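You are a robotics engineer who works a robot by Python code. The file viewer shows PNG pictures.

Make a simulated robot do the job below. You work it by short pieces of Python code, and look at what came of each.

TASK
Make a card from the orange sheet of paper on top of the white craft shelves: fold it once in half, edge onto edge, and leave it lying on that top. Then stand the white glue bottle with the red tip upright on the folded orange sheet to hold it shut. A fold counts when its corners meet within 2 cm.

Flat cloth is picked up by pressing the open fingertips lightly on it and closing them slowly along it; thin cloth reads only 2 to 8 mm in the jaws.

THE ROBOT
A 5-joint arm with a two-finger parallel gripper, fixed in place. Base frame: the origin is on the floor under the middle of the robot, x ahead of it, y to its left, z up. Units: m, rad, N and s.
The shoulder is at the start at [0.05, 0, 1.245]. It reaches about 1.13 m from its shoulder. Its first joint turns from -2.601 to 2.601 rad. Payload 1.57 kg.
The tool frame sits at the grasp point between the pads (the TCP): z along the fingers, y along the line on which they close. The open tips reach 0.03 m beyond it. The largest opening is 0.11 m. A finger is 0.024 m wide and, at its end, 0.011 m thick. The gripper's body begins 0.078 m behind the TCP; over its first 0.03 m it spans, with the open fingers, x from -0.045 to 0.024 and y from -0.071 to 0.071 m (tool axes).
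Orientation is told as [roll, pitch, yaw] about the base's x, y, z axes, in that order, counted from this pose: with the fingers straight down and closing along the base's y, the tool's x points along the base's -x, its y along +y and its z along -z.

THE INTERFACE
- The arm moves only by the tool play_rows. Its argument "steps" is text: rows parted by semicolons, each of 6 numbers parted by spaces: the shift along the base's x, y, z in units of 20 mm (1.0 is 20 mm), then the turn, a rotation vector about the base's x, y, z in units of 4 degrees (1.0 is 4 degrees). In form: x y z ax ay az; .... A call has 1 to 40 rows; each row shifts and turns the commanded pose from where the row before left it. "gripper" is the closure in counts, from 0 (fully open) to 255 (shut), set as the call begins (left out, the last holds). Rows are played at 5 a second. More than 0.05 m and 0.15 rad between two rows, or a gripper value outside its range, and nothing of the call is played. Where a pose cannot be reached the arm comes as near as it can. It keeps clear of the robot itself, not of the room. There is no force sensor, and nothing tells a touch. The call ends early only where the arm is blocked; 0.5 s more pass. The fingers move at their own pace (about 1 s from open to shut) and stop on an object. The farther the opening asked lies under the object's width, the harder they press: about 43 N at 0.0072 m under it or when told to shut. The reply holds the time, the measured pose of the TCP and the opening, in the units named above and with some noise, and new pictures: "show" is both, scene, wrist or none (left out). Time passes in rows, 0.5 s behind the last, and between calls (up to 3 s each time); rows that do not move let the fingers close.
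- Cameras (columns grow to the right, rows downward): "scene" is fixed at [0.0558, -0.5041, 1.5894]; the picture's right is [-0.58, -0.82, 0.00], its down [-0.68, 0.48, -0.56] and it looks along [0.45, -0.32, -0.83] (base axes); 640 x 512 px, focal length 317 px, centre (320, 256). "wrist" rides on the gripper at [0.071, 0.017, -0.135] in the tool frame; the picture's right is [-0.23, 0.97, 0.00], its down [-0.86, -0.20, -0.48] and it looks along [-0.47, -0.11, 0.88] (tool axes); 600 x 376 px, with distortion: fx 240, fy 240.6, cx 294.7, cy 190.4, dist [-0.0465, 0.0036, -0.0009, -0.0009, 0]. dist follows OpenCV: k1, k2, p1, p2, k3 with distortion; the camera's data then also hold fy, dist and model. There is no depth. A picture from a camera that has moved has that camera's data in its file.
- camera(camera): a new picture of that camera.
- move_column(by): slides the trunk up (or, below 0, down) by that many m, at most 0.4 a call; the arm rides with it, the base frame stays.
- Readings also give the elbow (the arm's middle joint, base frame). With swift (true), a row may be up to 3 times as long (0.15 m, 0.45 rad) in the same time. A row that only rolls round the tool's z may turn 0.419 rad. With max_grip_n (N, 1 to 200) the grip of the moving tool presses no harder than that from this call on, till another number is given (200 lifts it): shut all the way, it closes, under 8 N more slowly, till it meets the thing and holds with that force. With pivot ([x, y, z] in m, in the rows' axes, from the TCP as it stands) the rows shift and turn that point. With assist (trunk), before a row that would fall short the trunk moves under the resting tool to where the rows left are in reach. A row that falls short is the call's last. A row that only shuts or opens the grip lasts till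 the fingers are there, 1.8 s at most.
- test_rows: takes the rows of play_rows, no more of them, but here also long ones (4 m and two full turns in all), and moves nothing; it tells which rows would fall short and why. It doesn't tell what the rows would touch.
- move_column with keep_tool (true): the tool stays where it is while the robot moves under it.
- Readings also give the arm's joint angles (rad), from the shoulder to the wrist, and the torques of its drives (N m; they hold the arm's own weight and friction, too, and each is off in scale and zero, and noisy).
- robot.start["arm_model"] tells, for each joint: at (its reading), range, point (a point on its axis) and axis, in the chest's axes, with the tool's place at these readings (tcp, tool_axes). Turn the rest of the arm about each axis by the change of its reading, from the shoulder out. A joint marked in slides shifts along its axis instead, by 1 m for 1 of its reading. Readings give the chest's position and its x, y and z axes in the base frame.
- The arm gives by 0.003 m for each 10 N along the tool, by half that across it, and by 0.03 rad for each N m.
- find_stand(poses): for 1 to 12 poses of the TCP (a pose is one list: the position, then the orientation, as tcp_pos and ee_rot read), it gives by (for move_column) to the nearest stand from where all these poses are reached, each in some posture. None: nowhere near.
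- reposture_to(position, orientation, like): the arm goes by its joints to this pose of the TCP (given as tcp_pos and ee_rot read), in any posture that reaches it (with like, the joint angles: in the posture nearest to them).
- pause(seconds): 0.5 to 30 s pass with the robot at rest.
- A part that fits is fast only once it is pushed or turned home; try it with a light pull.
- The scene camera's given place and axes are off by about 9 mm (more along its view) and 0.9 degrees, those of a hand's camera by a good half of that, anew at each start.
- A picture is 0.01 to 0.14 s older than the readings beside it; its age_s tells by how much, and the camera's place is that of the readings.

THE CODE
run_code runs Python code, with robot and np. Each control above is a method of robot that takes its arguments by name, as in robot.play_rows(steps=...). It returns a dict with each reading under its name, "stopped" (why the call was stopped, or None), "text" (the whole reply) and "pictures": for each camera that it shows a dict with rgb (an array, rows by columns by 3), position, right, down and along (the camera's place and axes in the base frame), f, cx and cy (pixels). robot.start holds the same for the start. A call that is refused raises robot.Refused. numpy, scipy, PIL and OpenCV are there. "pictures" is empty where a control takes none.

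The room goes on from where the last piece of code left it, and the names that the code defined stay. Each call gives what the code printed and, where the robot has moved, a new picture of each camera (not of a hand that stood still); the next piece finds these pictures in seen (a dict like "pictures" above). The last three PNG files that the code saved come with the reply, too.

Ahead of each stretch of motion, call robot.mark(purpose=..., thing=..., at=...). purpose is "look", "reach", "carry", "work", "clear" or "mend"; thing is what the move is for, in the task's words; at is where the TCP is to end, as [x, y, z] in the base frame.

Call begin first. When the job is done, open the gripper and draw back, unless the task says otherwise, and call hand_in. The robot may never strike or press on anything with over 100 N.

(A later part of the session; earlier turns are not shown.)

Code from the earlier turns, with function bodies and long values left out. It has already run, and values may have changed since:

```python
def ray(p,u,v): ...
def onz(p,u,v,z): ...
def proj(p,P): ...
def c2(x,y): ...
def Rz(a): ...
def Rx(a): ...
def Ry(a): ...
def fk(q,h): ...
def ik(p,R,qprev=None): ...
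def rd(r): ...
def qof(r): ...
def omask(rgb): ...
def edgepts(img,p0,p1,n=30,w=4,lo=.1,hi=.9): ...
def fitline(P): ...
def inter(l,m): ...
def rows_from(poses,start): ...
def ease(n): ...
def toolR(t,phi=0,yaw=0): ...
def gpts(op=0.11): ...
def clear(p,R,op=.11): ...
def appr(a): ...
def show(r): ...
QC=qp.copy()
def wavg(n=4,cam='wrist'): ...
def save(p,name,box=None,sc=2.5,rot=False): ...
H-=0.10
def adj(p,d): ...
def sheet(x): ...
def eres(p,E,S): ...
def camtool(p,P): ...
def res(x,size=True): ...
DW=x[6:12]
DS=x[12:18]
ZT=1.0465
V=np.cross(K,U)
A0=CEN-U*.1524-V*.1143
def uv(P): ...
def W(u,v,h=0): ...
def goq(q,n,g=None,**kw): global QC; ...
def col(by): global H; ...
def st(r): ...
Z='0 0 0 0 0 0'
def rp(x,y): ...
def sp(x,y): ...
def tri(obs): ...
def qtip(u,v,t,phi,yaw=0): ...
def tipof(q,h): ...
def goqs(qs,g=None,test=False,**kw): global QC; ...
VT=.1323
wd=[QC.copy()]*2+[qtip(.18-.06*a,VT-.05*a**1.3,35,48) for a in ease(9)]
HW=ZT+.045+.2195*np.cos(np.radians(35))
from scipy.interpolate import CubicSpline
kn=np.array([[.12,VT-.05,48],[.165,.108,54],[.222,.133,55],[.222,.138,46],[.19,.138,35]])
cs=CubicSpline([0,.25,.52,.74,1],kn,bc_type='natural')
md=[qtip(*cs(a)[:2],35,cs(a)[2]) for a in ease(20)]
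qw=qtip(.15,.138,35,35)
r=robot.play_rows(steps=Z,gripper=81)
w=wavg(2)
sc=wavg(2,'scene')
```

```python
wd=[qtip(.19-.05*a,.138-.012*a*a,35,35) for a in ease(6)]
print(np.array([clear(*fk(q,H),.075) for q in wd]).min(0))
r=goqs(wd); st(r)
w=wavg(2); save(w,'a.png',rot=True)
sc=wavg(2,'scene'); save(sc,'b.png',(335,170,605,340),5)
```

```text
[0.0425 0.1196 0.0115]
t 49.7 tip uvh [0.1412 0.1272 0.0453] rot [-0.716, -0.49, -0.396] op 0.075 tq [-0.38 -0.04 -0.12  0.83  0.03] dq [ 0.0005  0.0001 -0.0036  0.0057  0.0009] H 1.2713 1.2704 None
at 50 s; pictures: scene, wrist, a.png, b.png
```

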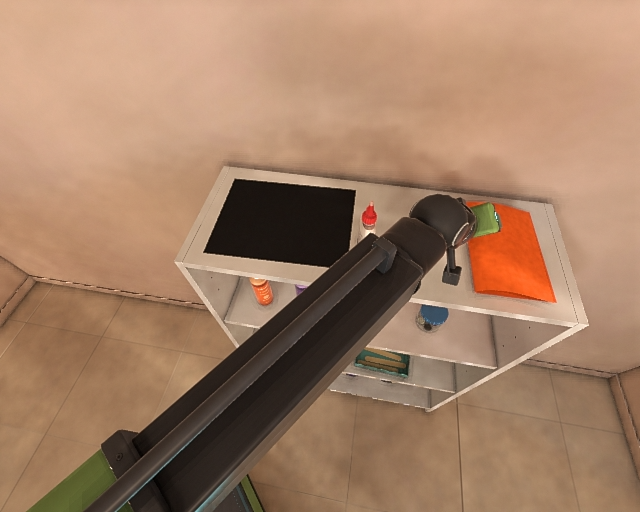

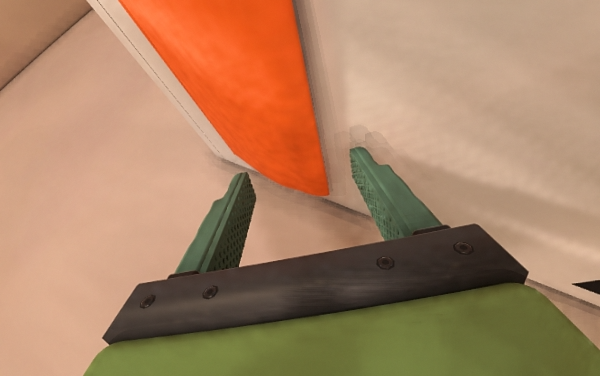

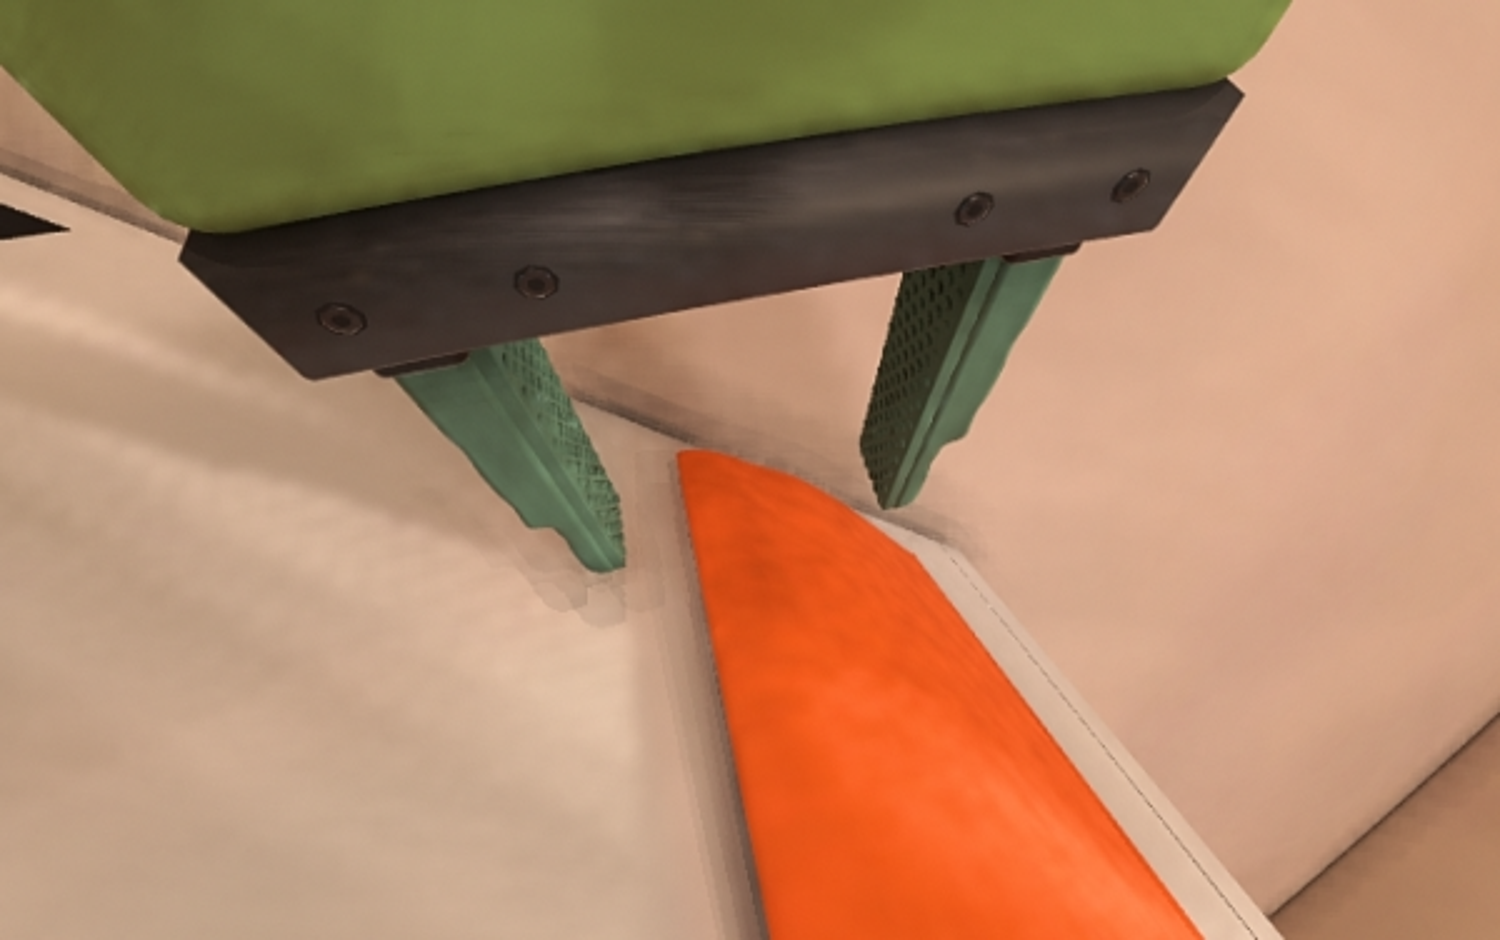

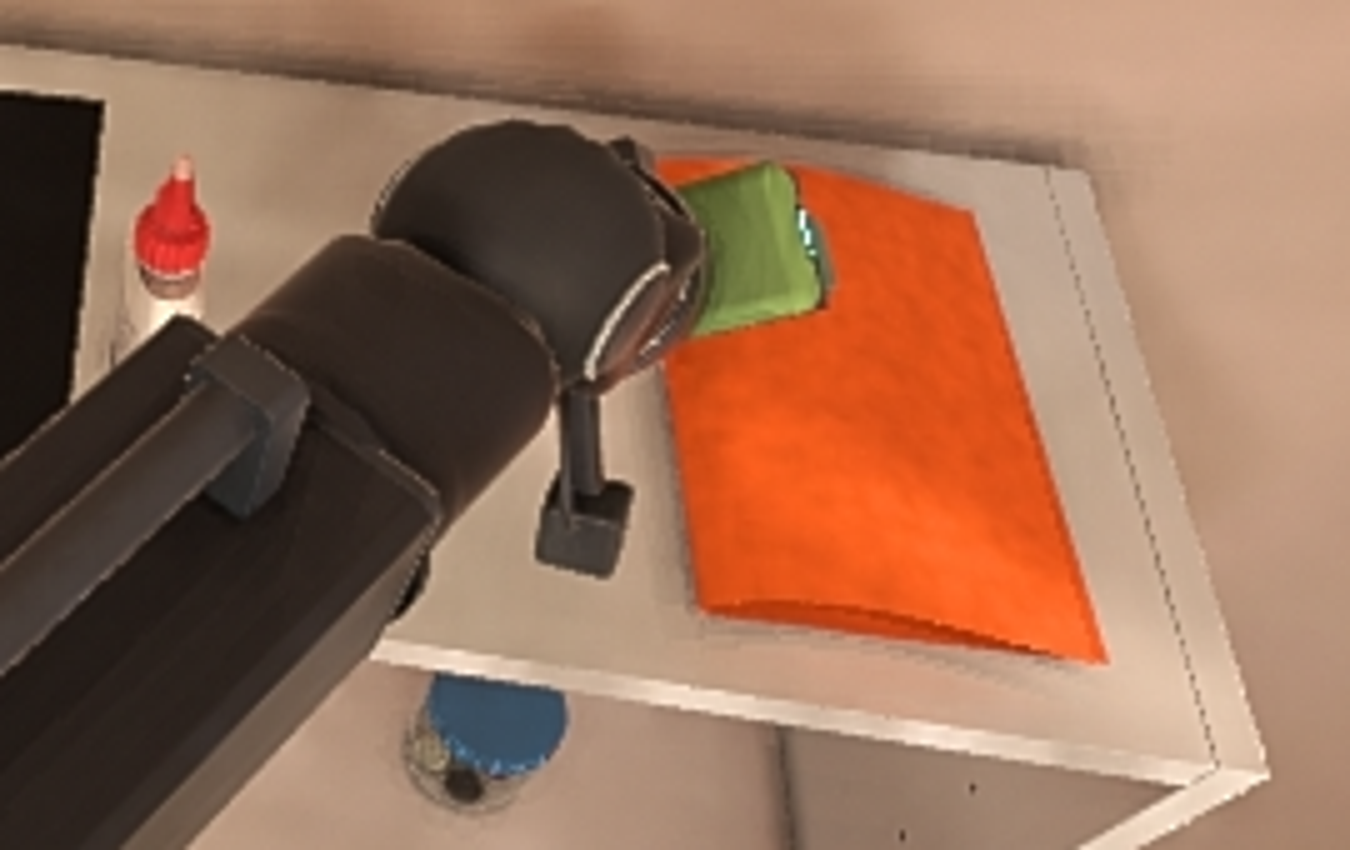

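```python
sca=adj(sc,DS)
print('card',uv(np.array([onz(sca,*sp(*q),1.0471) for q in[(701,612),(1108,664),(974,212)]])))
kn=np.array([[.14,.126,35,35],[.095,.06,45,27],[.035,-.015,53,13],[-.04,-.04,54,2],[-.069,-.018,52,0]])
cs=CubicSpline([0,.3,.6,.85,1],kn,bc_type='natural')
ga=[qtip(*cs(a)) for a in ease(18)]
for q in ga: print(tipof(q,H),np.array(clear(*fk(q,H),.075)),q)
print(goqs(ga,test=True))
```

```text
card [[0.1482 0.0063 0.0006]
 [0.2969 0.0088 0.0006]
 [0.2915 0.2377 0.0006]]
[0.1382 0.1235 0.0453] [0.0411 0.1343 0.0119] [ 1.3951  0.2744 -0.0692 -0.7361 -0.7815]
[0.1357 0.12   0.0458] [0.0397 0.1379 0.0126] [ 1.3988  0.2695 -0.0487 -0.7325 -0.7954]
[0.1317 0.1143 0.0466] [0.0384 0.1437 0.0137] [ 1.4048  0.2617 -0.016  -0.7273 -0.8175]
[0.1257 0.1059 0.048 ] [0.0391 0.1523 0.0155] [ 1.414   0.2502  0.0339 -0.7209 -0.8512]
[0.1175 0.094  0.0501] [0.0387 0.1644 0.0181] [ 1.4273  0.2345  0.1049 -0.715  -0.8985]
[0.1068 0.0783 0.0528] [0.0494 0.1805 0.0219] [ 1.4458  0.2149  0.1996 -0.7138 -0.9595]
[0.0939 0.0582 0.0562] [0.0547 0.201  0.0268] [ 1.4707  0.1917  0.3174 -0.7235 -1.0303]
[0.0786 0.034  0.0602] [0.0696 0.2257 0.0331] [ 1.5021  0.1661  0.4498 -0.7507 -1.0989]
[0.0595 0.0084 0.0643] [0.0617 0.2519 0.0403] [ 1.5335  0.1395  0.573  -0.7935 -1.1436]
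[ 0.0353 -0.0148  0.0676] [0.0575 0.2755 0.0473] [ 1.5557  0.1128  0.666  -0.8418 -1.1501]
[ 0.0067 -0.032   0.0692] [0.0589 0.2929 0.072 ] [ 1.5619  0.0882  0.7212 -0.8834 -1.1212]
[-0.0198 -0.0403  0.0691] [0.0631 0.3015 1.    ] [ 1.5534  0.0705  0.7436 -0.9102 -1.0766]
[-0.0394 -0.0401  0.0675] [0.0631 0.3013 1.    ] [ 1.5356  0.0621  0.7421 -0.9217 -1.0324]
[-0.0517 -0.0346  0.0652] [0.0593 0.2957 0.074 ] [ 1.5154  0.061   0.7273 -0.9232 -0.9961]
[-0.0594 -0.0283  0.063 ] [0.0551 0.2893 0.0722] [ 1.4984  0.0628  0.7111 -0.9217 -0.9692]
[-0.0641 -0.0235  0.0615] [0.0522 0.2845 0.0518] [ 1.4865  0.0647  0.6986 -0.9202 -0.951 ]
[-0.067  -0.0203  0.0605] [0.0504 0.2812 0.0509] [ 1.4788  0.0661  0.6903 -0.9192 -0.9394]
[-0.069  -0.018   0.0598] [0.0492 0.2789 0.0504] [ 1.4734  0.0671  0.6846 -0.9185 -0.9314]
every row is in reach
at 50 s; pictures: scene, wrist
```

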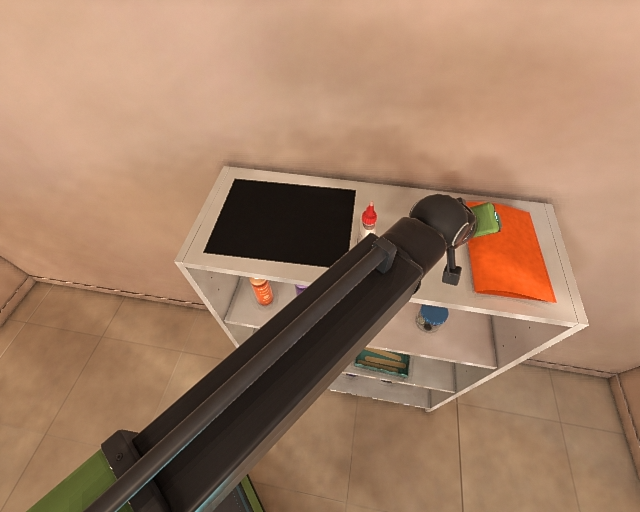

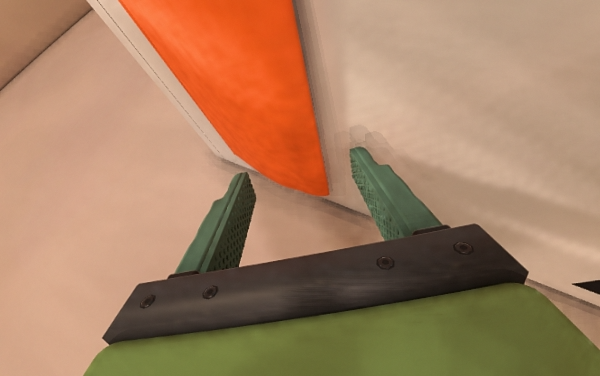

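```python
robot.mark(purpose='reach',thing='white glue bottle with the red tip',at=[float(x) for x in W(-.069,.061,.066)])
r=goqs(ga); st(r)
w=wavg(4); save(w,'a.png',rot=True); WG=w
sc=wavg(4,'scene'); save(sc,'b.png',(335,170,605,340),5); SG=sc
```

```text
t 53.7 tip uvh [-0.0676 -0.0179  0.0601] rot [-0.004, -0.912, -0.783] op 0.075 tq [-0.44  0.23  0.55  0.57  0.05] dq [ 0.0016 -0.0011  0.0034  0.0055 -0.0026] H 1.2713 1.2704 None
at 54 s; pictures: scene, wrist, a.png, b.png
```

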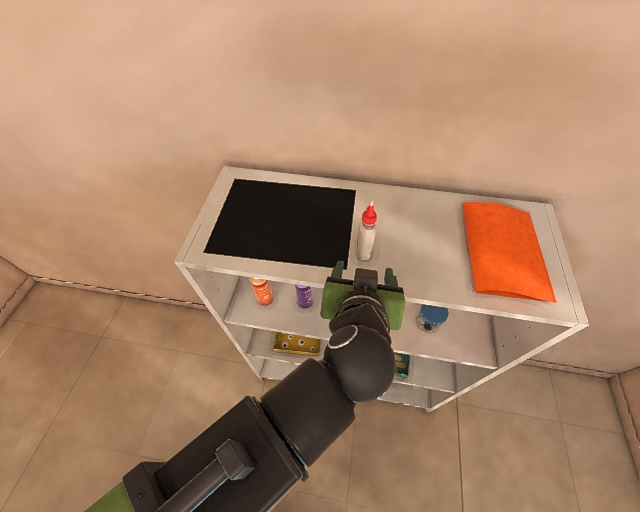

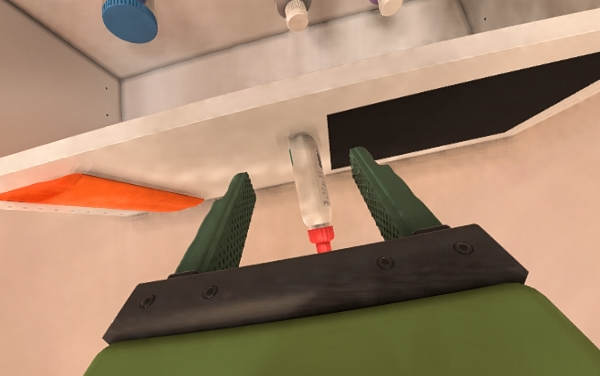

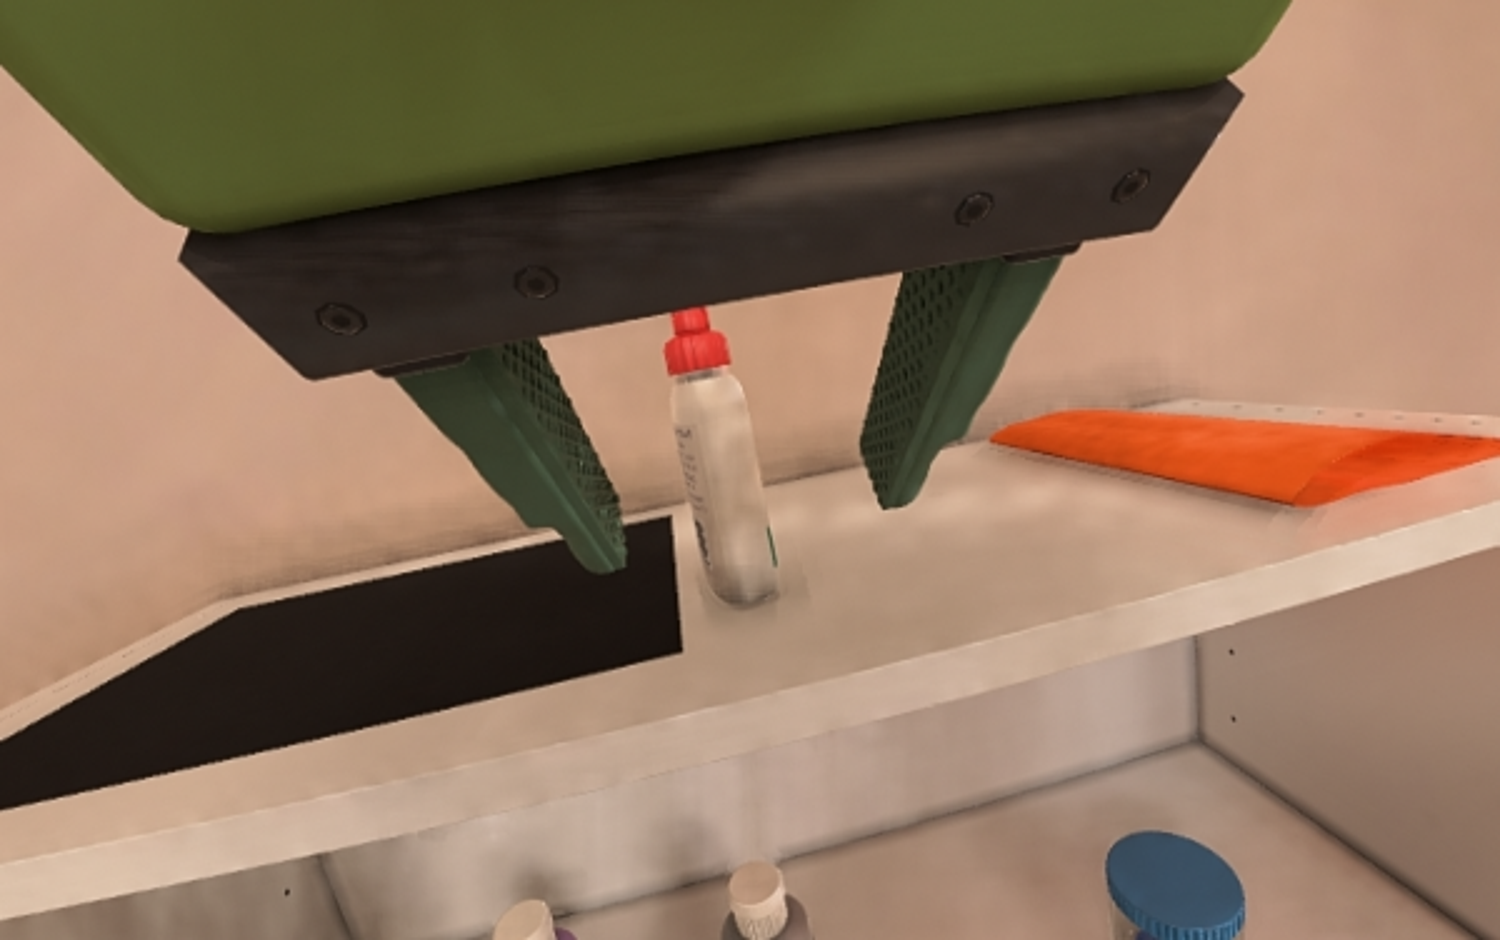

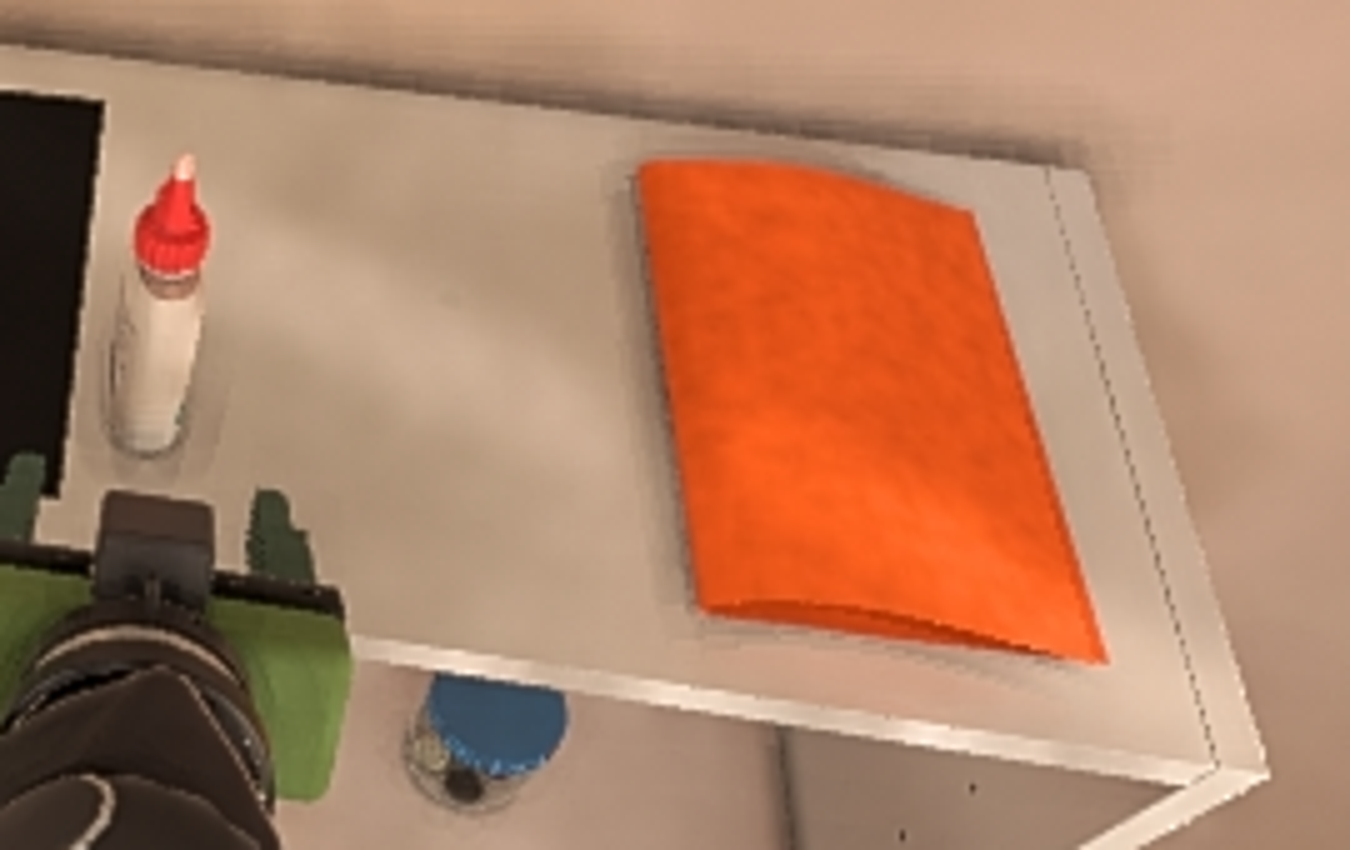

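```python
wa=adj(WG,DW); sca=adj(SG,DS)
X,e=tri([(wa,rp(697,353)),(sca,sp(172,238))]); print('cap',uv(X),e)
X2,e=tri([(wa,rp(742,606)),(sca,sp(146,453))]); print('base front',uv(X2),e)
X3,e=tri([(wa,rp(683,651)),(sca,sp(59,497))]); print('black corner',uv(X3),e)
def onv(p,q,v):
    o,d=ray(p,*q); return uv(o+d*(v-(o-A0)@V)/(d@V))[0]
for q in[(671,405),(748,400),(690,500),(767,495),(706,585),(779,575),(700,378)]: print(q,onv(wa,rp(*q),uv(X)[0,1]))
save(WG,'a.png',(260,115,370,265),7,rot=True)
def qtcp(u,v,t,yaw=0):
    R=toolR(np.radians(t),0,np.radians(yaw)); return ik(W(u,v),R)[0]
for t in(48,52):
  for yaw in(0,-10,-20,-30): print(t,yaw,qtcp(.235,.12,t,yaw), .2248-.238*np.cos(np.radians(t)))
```

```text
cap [[-0.0723  0.0679  0.1075]] [np.float64(1.2), np.float64(0.7)]
base front [[-0.072   0.0425  0.0036]] [np.float64(2.4), np.float64(1.2)]
black corner [[-0.1009  0.0166  0.0024]] [np.float64(1.4), np.float64(0.6)]
(671, 405) [-0.0862  0.0679  0.0881]
(748, 400) [-0.0534  0.0679  0.0838]
(690, 500) [-0.0867  0.0679  0.0461]
(767, 495) [-0.053   0.0679  0.041 ]
(706, 585) [-0.0877  0.0679  0.0066]
(779, 575) [-0.0545  0.0679  0.0034]
(700, 378) [-0.0718  0.0679  0.097 ]
48 0 [ 1.6086  0.4022  0.6851 -1.0433 -1.0187] 0.06554691568659174
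48 -10 [ 1.5833  0.3817  0.5775 -0.925  -0.825 ] 0.06554691568659174
48 -20 [ 1.5535  0.3662  0.4274 -0.826  -0.5916] 0.06554691568659174
48 -30 [ 1.5203  0.3566  0.2324 -0.7582 -0.3151] 0.06554691568659174
52 0 [ 1.6172  0.395   0.7593 -1.0137 -1.0625] 0.07827256887249334
52 -10 [ 1.5904  0.373   0.6487 -0.8829 -0.8736] 0.07827256887249334
52 -20 [ 1.5585  0.3565  0.4879 -0.7712 -0.6371] 0.07827256887249334
52 -30 [ 1.5229  0.3461  0.2694 -0.6928 -0.3445] 0.07827256887249334
at 54 s; pictures: a.png
```

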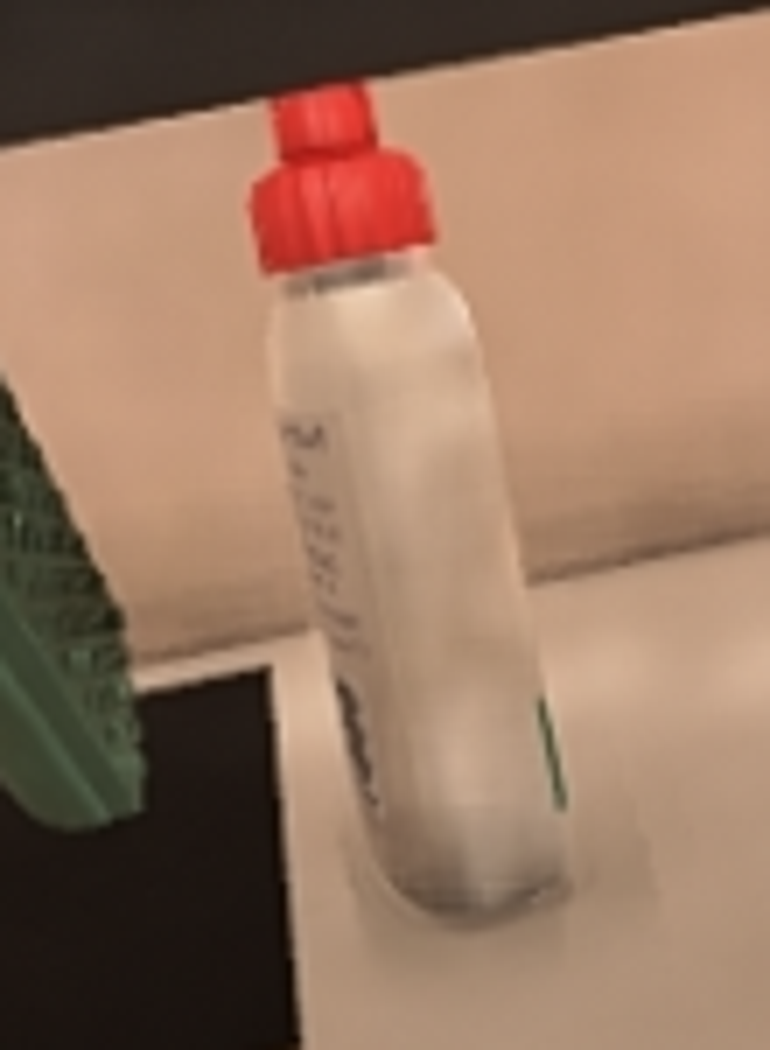

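```python
qg=qtcp(-.0715,.067,47.5); print(tipof(qg,H),uv(fk(qg,H)[0]))
t0=tipof(QC,H); t1=tipof(qg,H)
ins=[qtip(t0[0]+(t1[0]-t0[0])*min(1,a*2),t0[1]+(t1[1]-t0[1])*a,52-4.5*a,0) for a in ease(9)]
robot.mark(purpose='reach',thing='white glue bottle with the red tip',at=[float(x) for x in fk(qg,H)[0]])
r=goqs(ins); st(r)
w=wavg(2); save(w,'a.png',rot=True)
sc=wavg(2,'scene'); save(sc,'b.png',(300,170,450,320),7)
```

```text
[-0.0715  0.0891  0.0437] [[-0.0715  0.067   0.064 ]]
t 56.0 tip uvh [-0.0696  0.0885  0.0439] rot [-0.004, -0.836, -0.78] op 0.075 tq [-0.4  -0.38  0.43  0.58  0.04] dq [ 0.0024 -0.0011  0.0029  0.0071 -0.0046] H 1.2713 1.2699 None
at 56 s; pictures: scene, wrist, a.png, b.png
```

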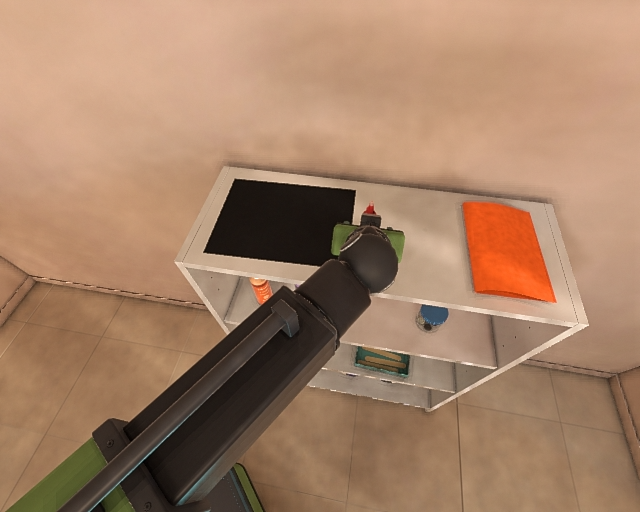

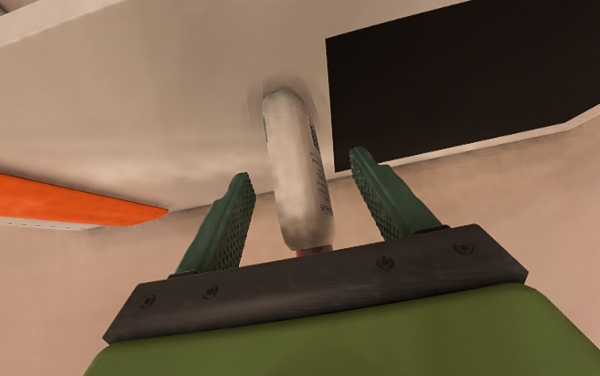

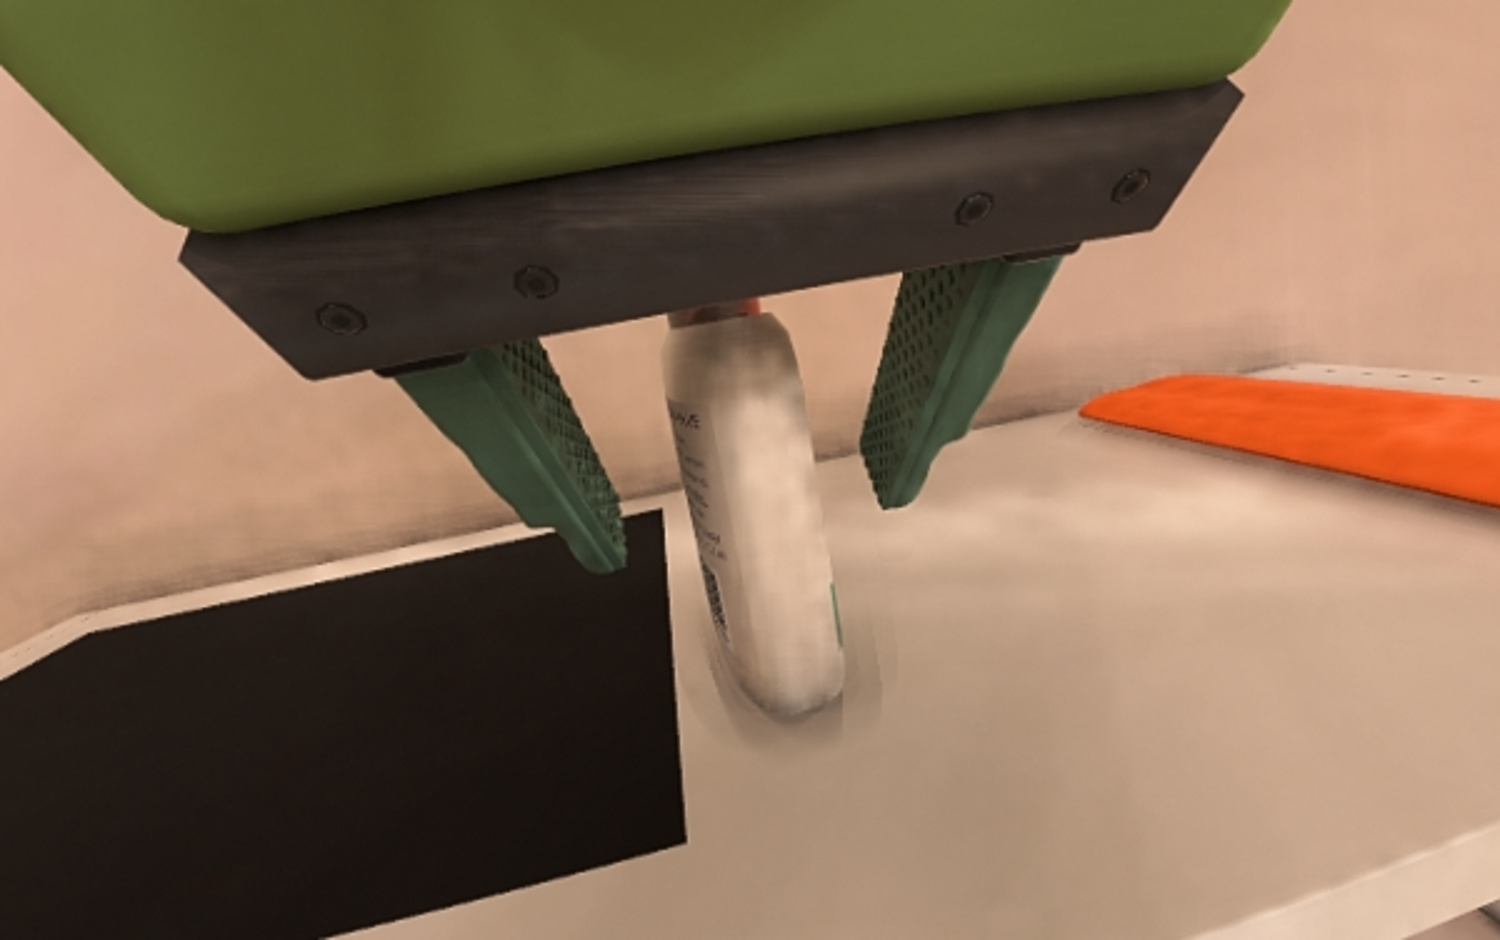

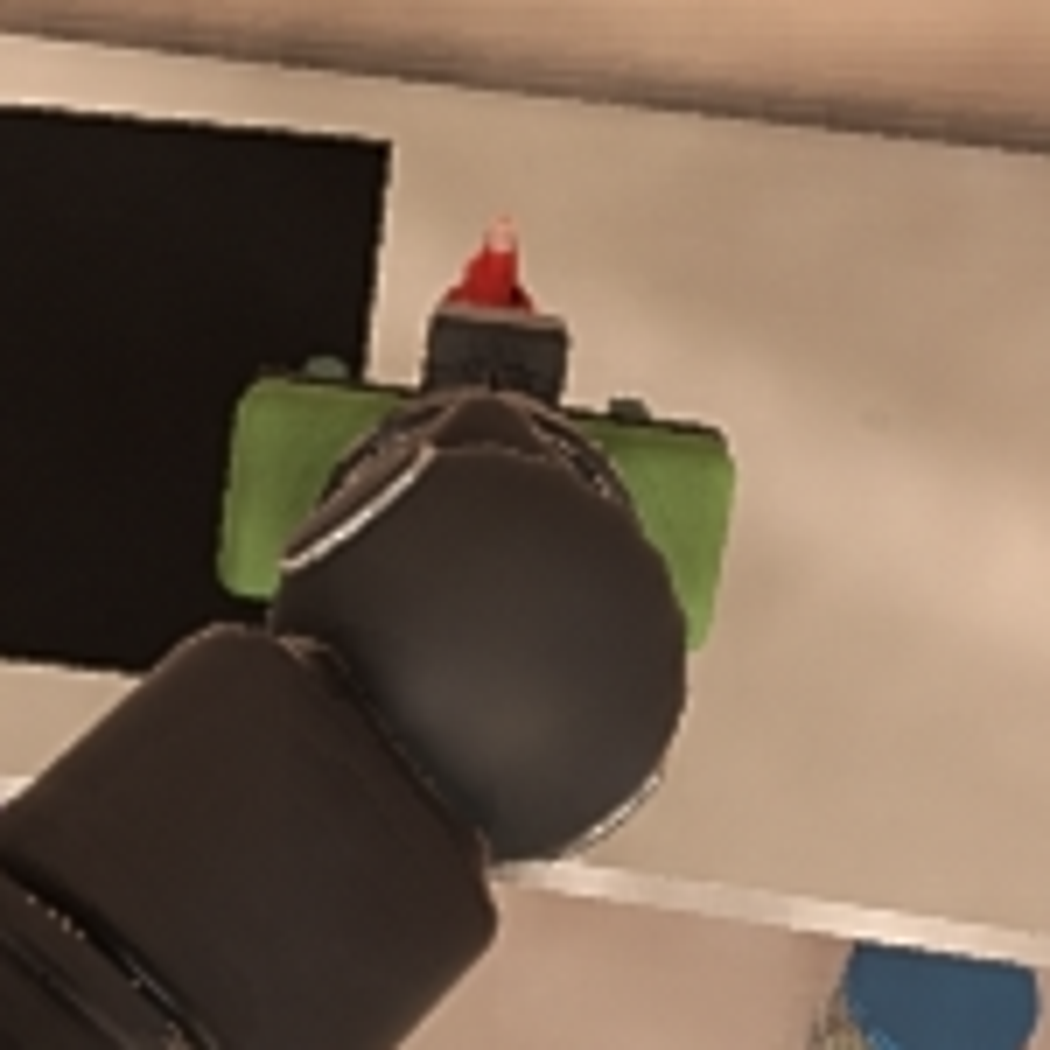

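```python
r=robot.play_rows(steps=Z,gripper=255,max_grip_n=18); st(r)
HG=H; wG0=wavg(1); save(wG0,'c.png',rot=True,sc=1.5)
assert .024<r['opening']<.04
qpl=qtcp(.232,.122,47.5,-18); print(qpl)
robot.mark(purpose='carry',thing='white glue bottle: stand it on the folded orange sheet',at=[float(x) for x in fk(qpl,H+.003)[0]])
r=col(.05); st(r)
ca=[qtcp(-.0715+(.232+.0715)*a,.067+.055*a,47.5,-18*a) for a in ease(18)]
r=goqs(ca); st(r)
w=wavg(2); save(w,'a.png',rot=True)
sc=wavg(2,'scene'); save(sc,'b.png',(370,140,640,340),5)
```

```text
t 58.5 tip uvh [-0.0698  0.0885  0.0438] rot [-0.005, -0.827, -0.781] op 0.0299 tq [ 0.61 -0.36  0.47  0.53 -0.05] dq [ 0.0004  0.0009 -0.0051  0.0021  0.0014] H 1.2713 1.272 None
[ 1.5551  0.3694  0.4504 -0.8487 -0.6316]
t 59.6 tip uvh [-0.0699  0.0893  0.0949] rot [-0.005, -0.827, -0.781] op 0.0294 tq [ 0.51 -0.52  0.7   0.83 -0.04] dq [ 0.0004  0.0009 -0.0041  0.0021  0.0014] H 1.3213 1.3222 None
t 63.5 tip uvh [0.2401 0.1441 0.0931] rot [-0.007, -0.83, -1.091] op 0.0294 tq [0.48 0.19 0.47 0.97 0.  ] dq [-0.0001  0.0006 -0.0054  0.0027 -0.0004] H 1.3213 1.3219 None
at 64 s; pictures: scene, wrist, c.png, a.png, b.png
```

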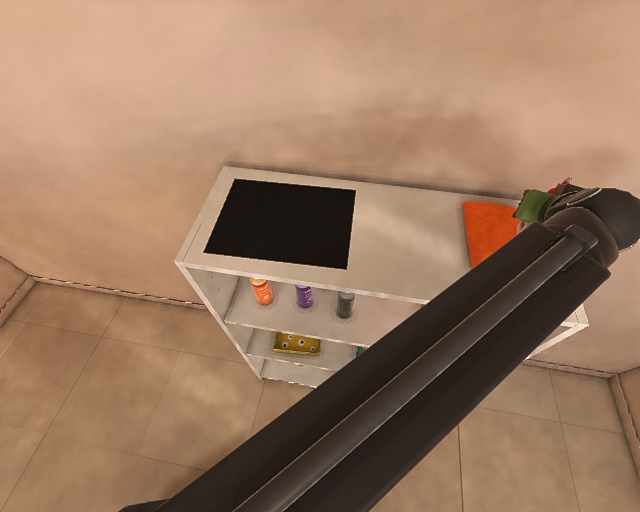

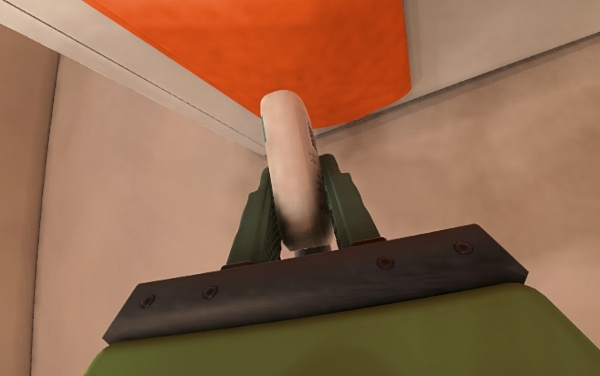

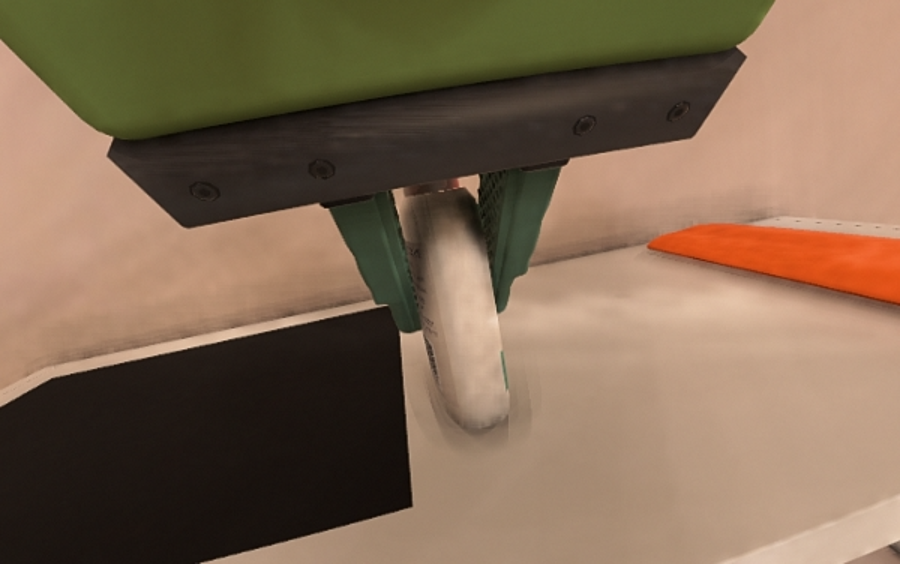

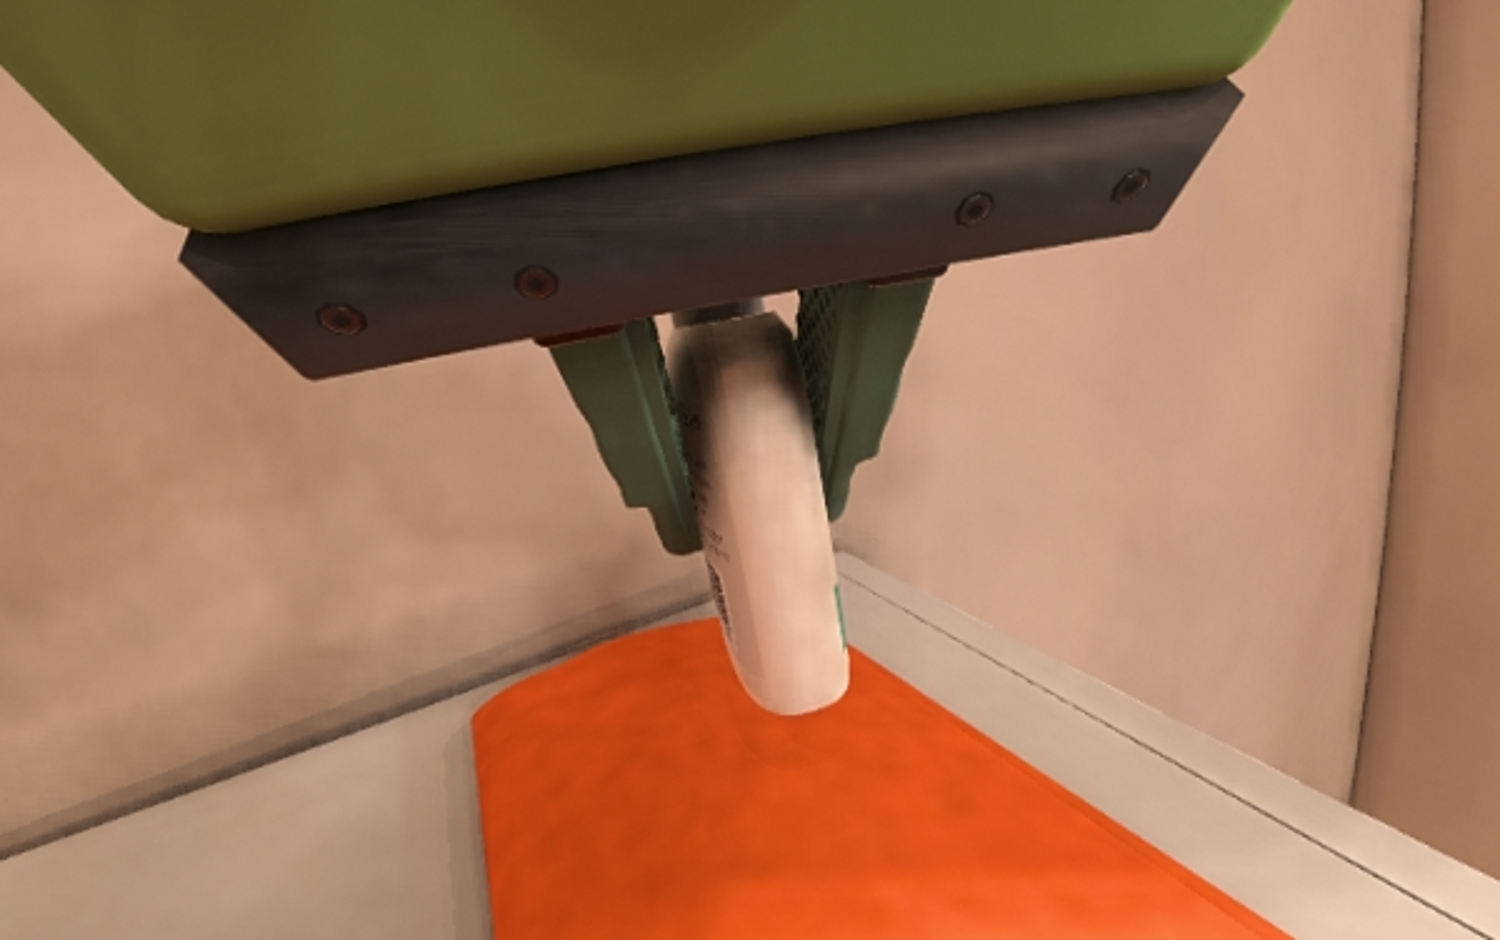

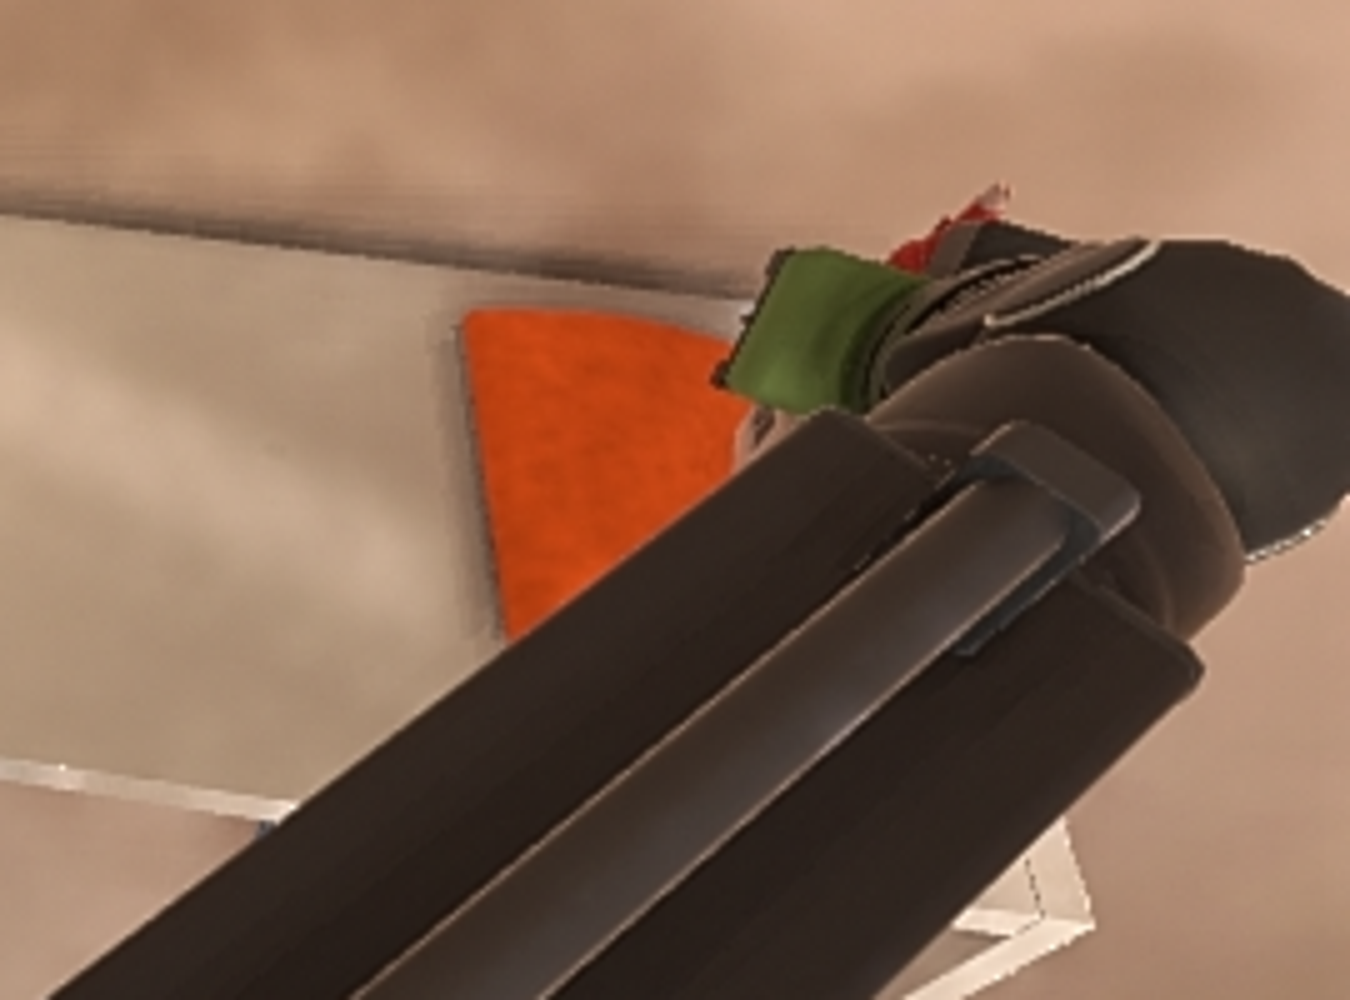

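```python
r=col(-.045); st(r)
for i in range(4):
    if r['joint torques'][5]<0.62: break
    r=col(-.002); st(r)
w=wavg(2); save(w,'a.png',rot=True)
sc=wavg(2,'scene'); save(sc,'b.png',(370,140,640,340),5)
```

```text
t 64.6 tip uvh [0.2403 0.1426 0.0489] rot [-0.01, -0.832, -1.09] op 0.0294 tq [-0.38  0.13  0.43  0.84  0.04] dq [-0.0001 -0.0014 -0.0014  0.0057 -0.0024] H 1.2763 1.2753 None
t 65.3 tip uvh [0.2398 0.1425 0.0476] rot [-0.011, -0.83, -1.092] op 0.0294 tq [-0.18  0.06  0.42  0.82  0.05] dq [-0.0001  0.0006 -0.0034  0.0037 -0.0024] H 1.2743 1.2747 None
t 65.9 tip uvh [0.2411 0.1432 0.0455] rot [-0.009, -0.83, -1.091] op 0.0294 tq [0.26 0.06 0.41 0.81 0.05] dq [-0.0001  0.0006 -0.0034  0.0027 -0.0024] H 1.2723 1.2717 None
t 66.5 tip uvh [0.2397 0.1423 0.0439] rot [-0.008, -0.831, -1.091] op 0.0294 tq [-0.5  -0.84  0.16  0.23  0.04] dq [-0.0001 -0.0014 -0.0034  0.0037 -0.0024] H 1.2703 1.2709 None
at 67 s; pictures: scene, wrist, a.png, b.png
```

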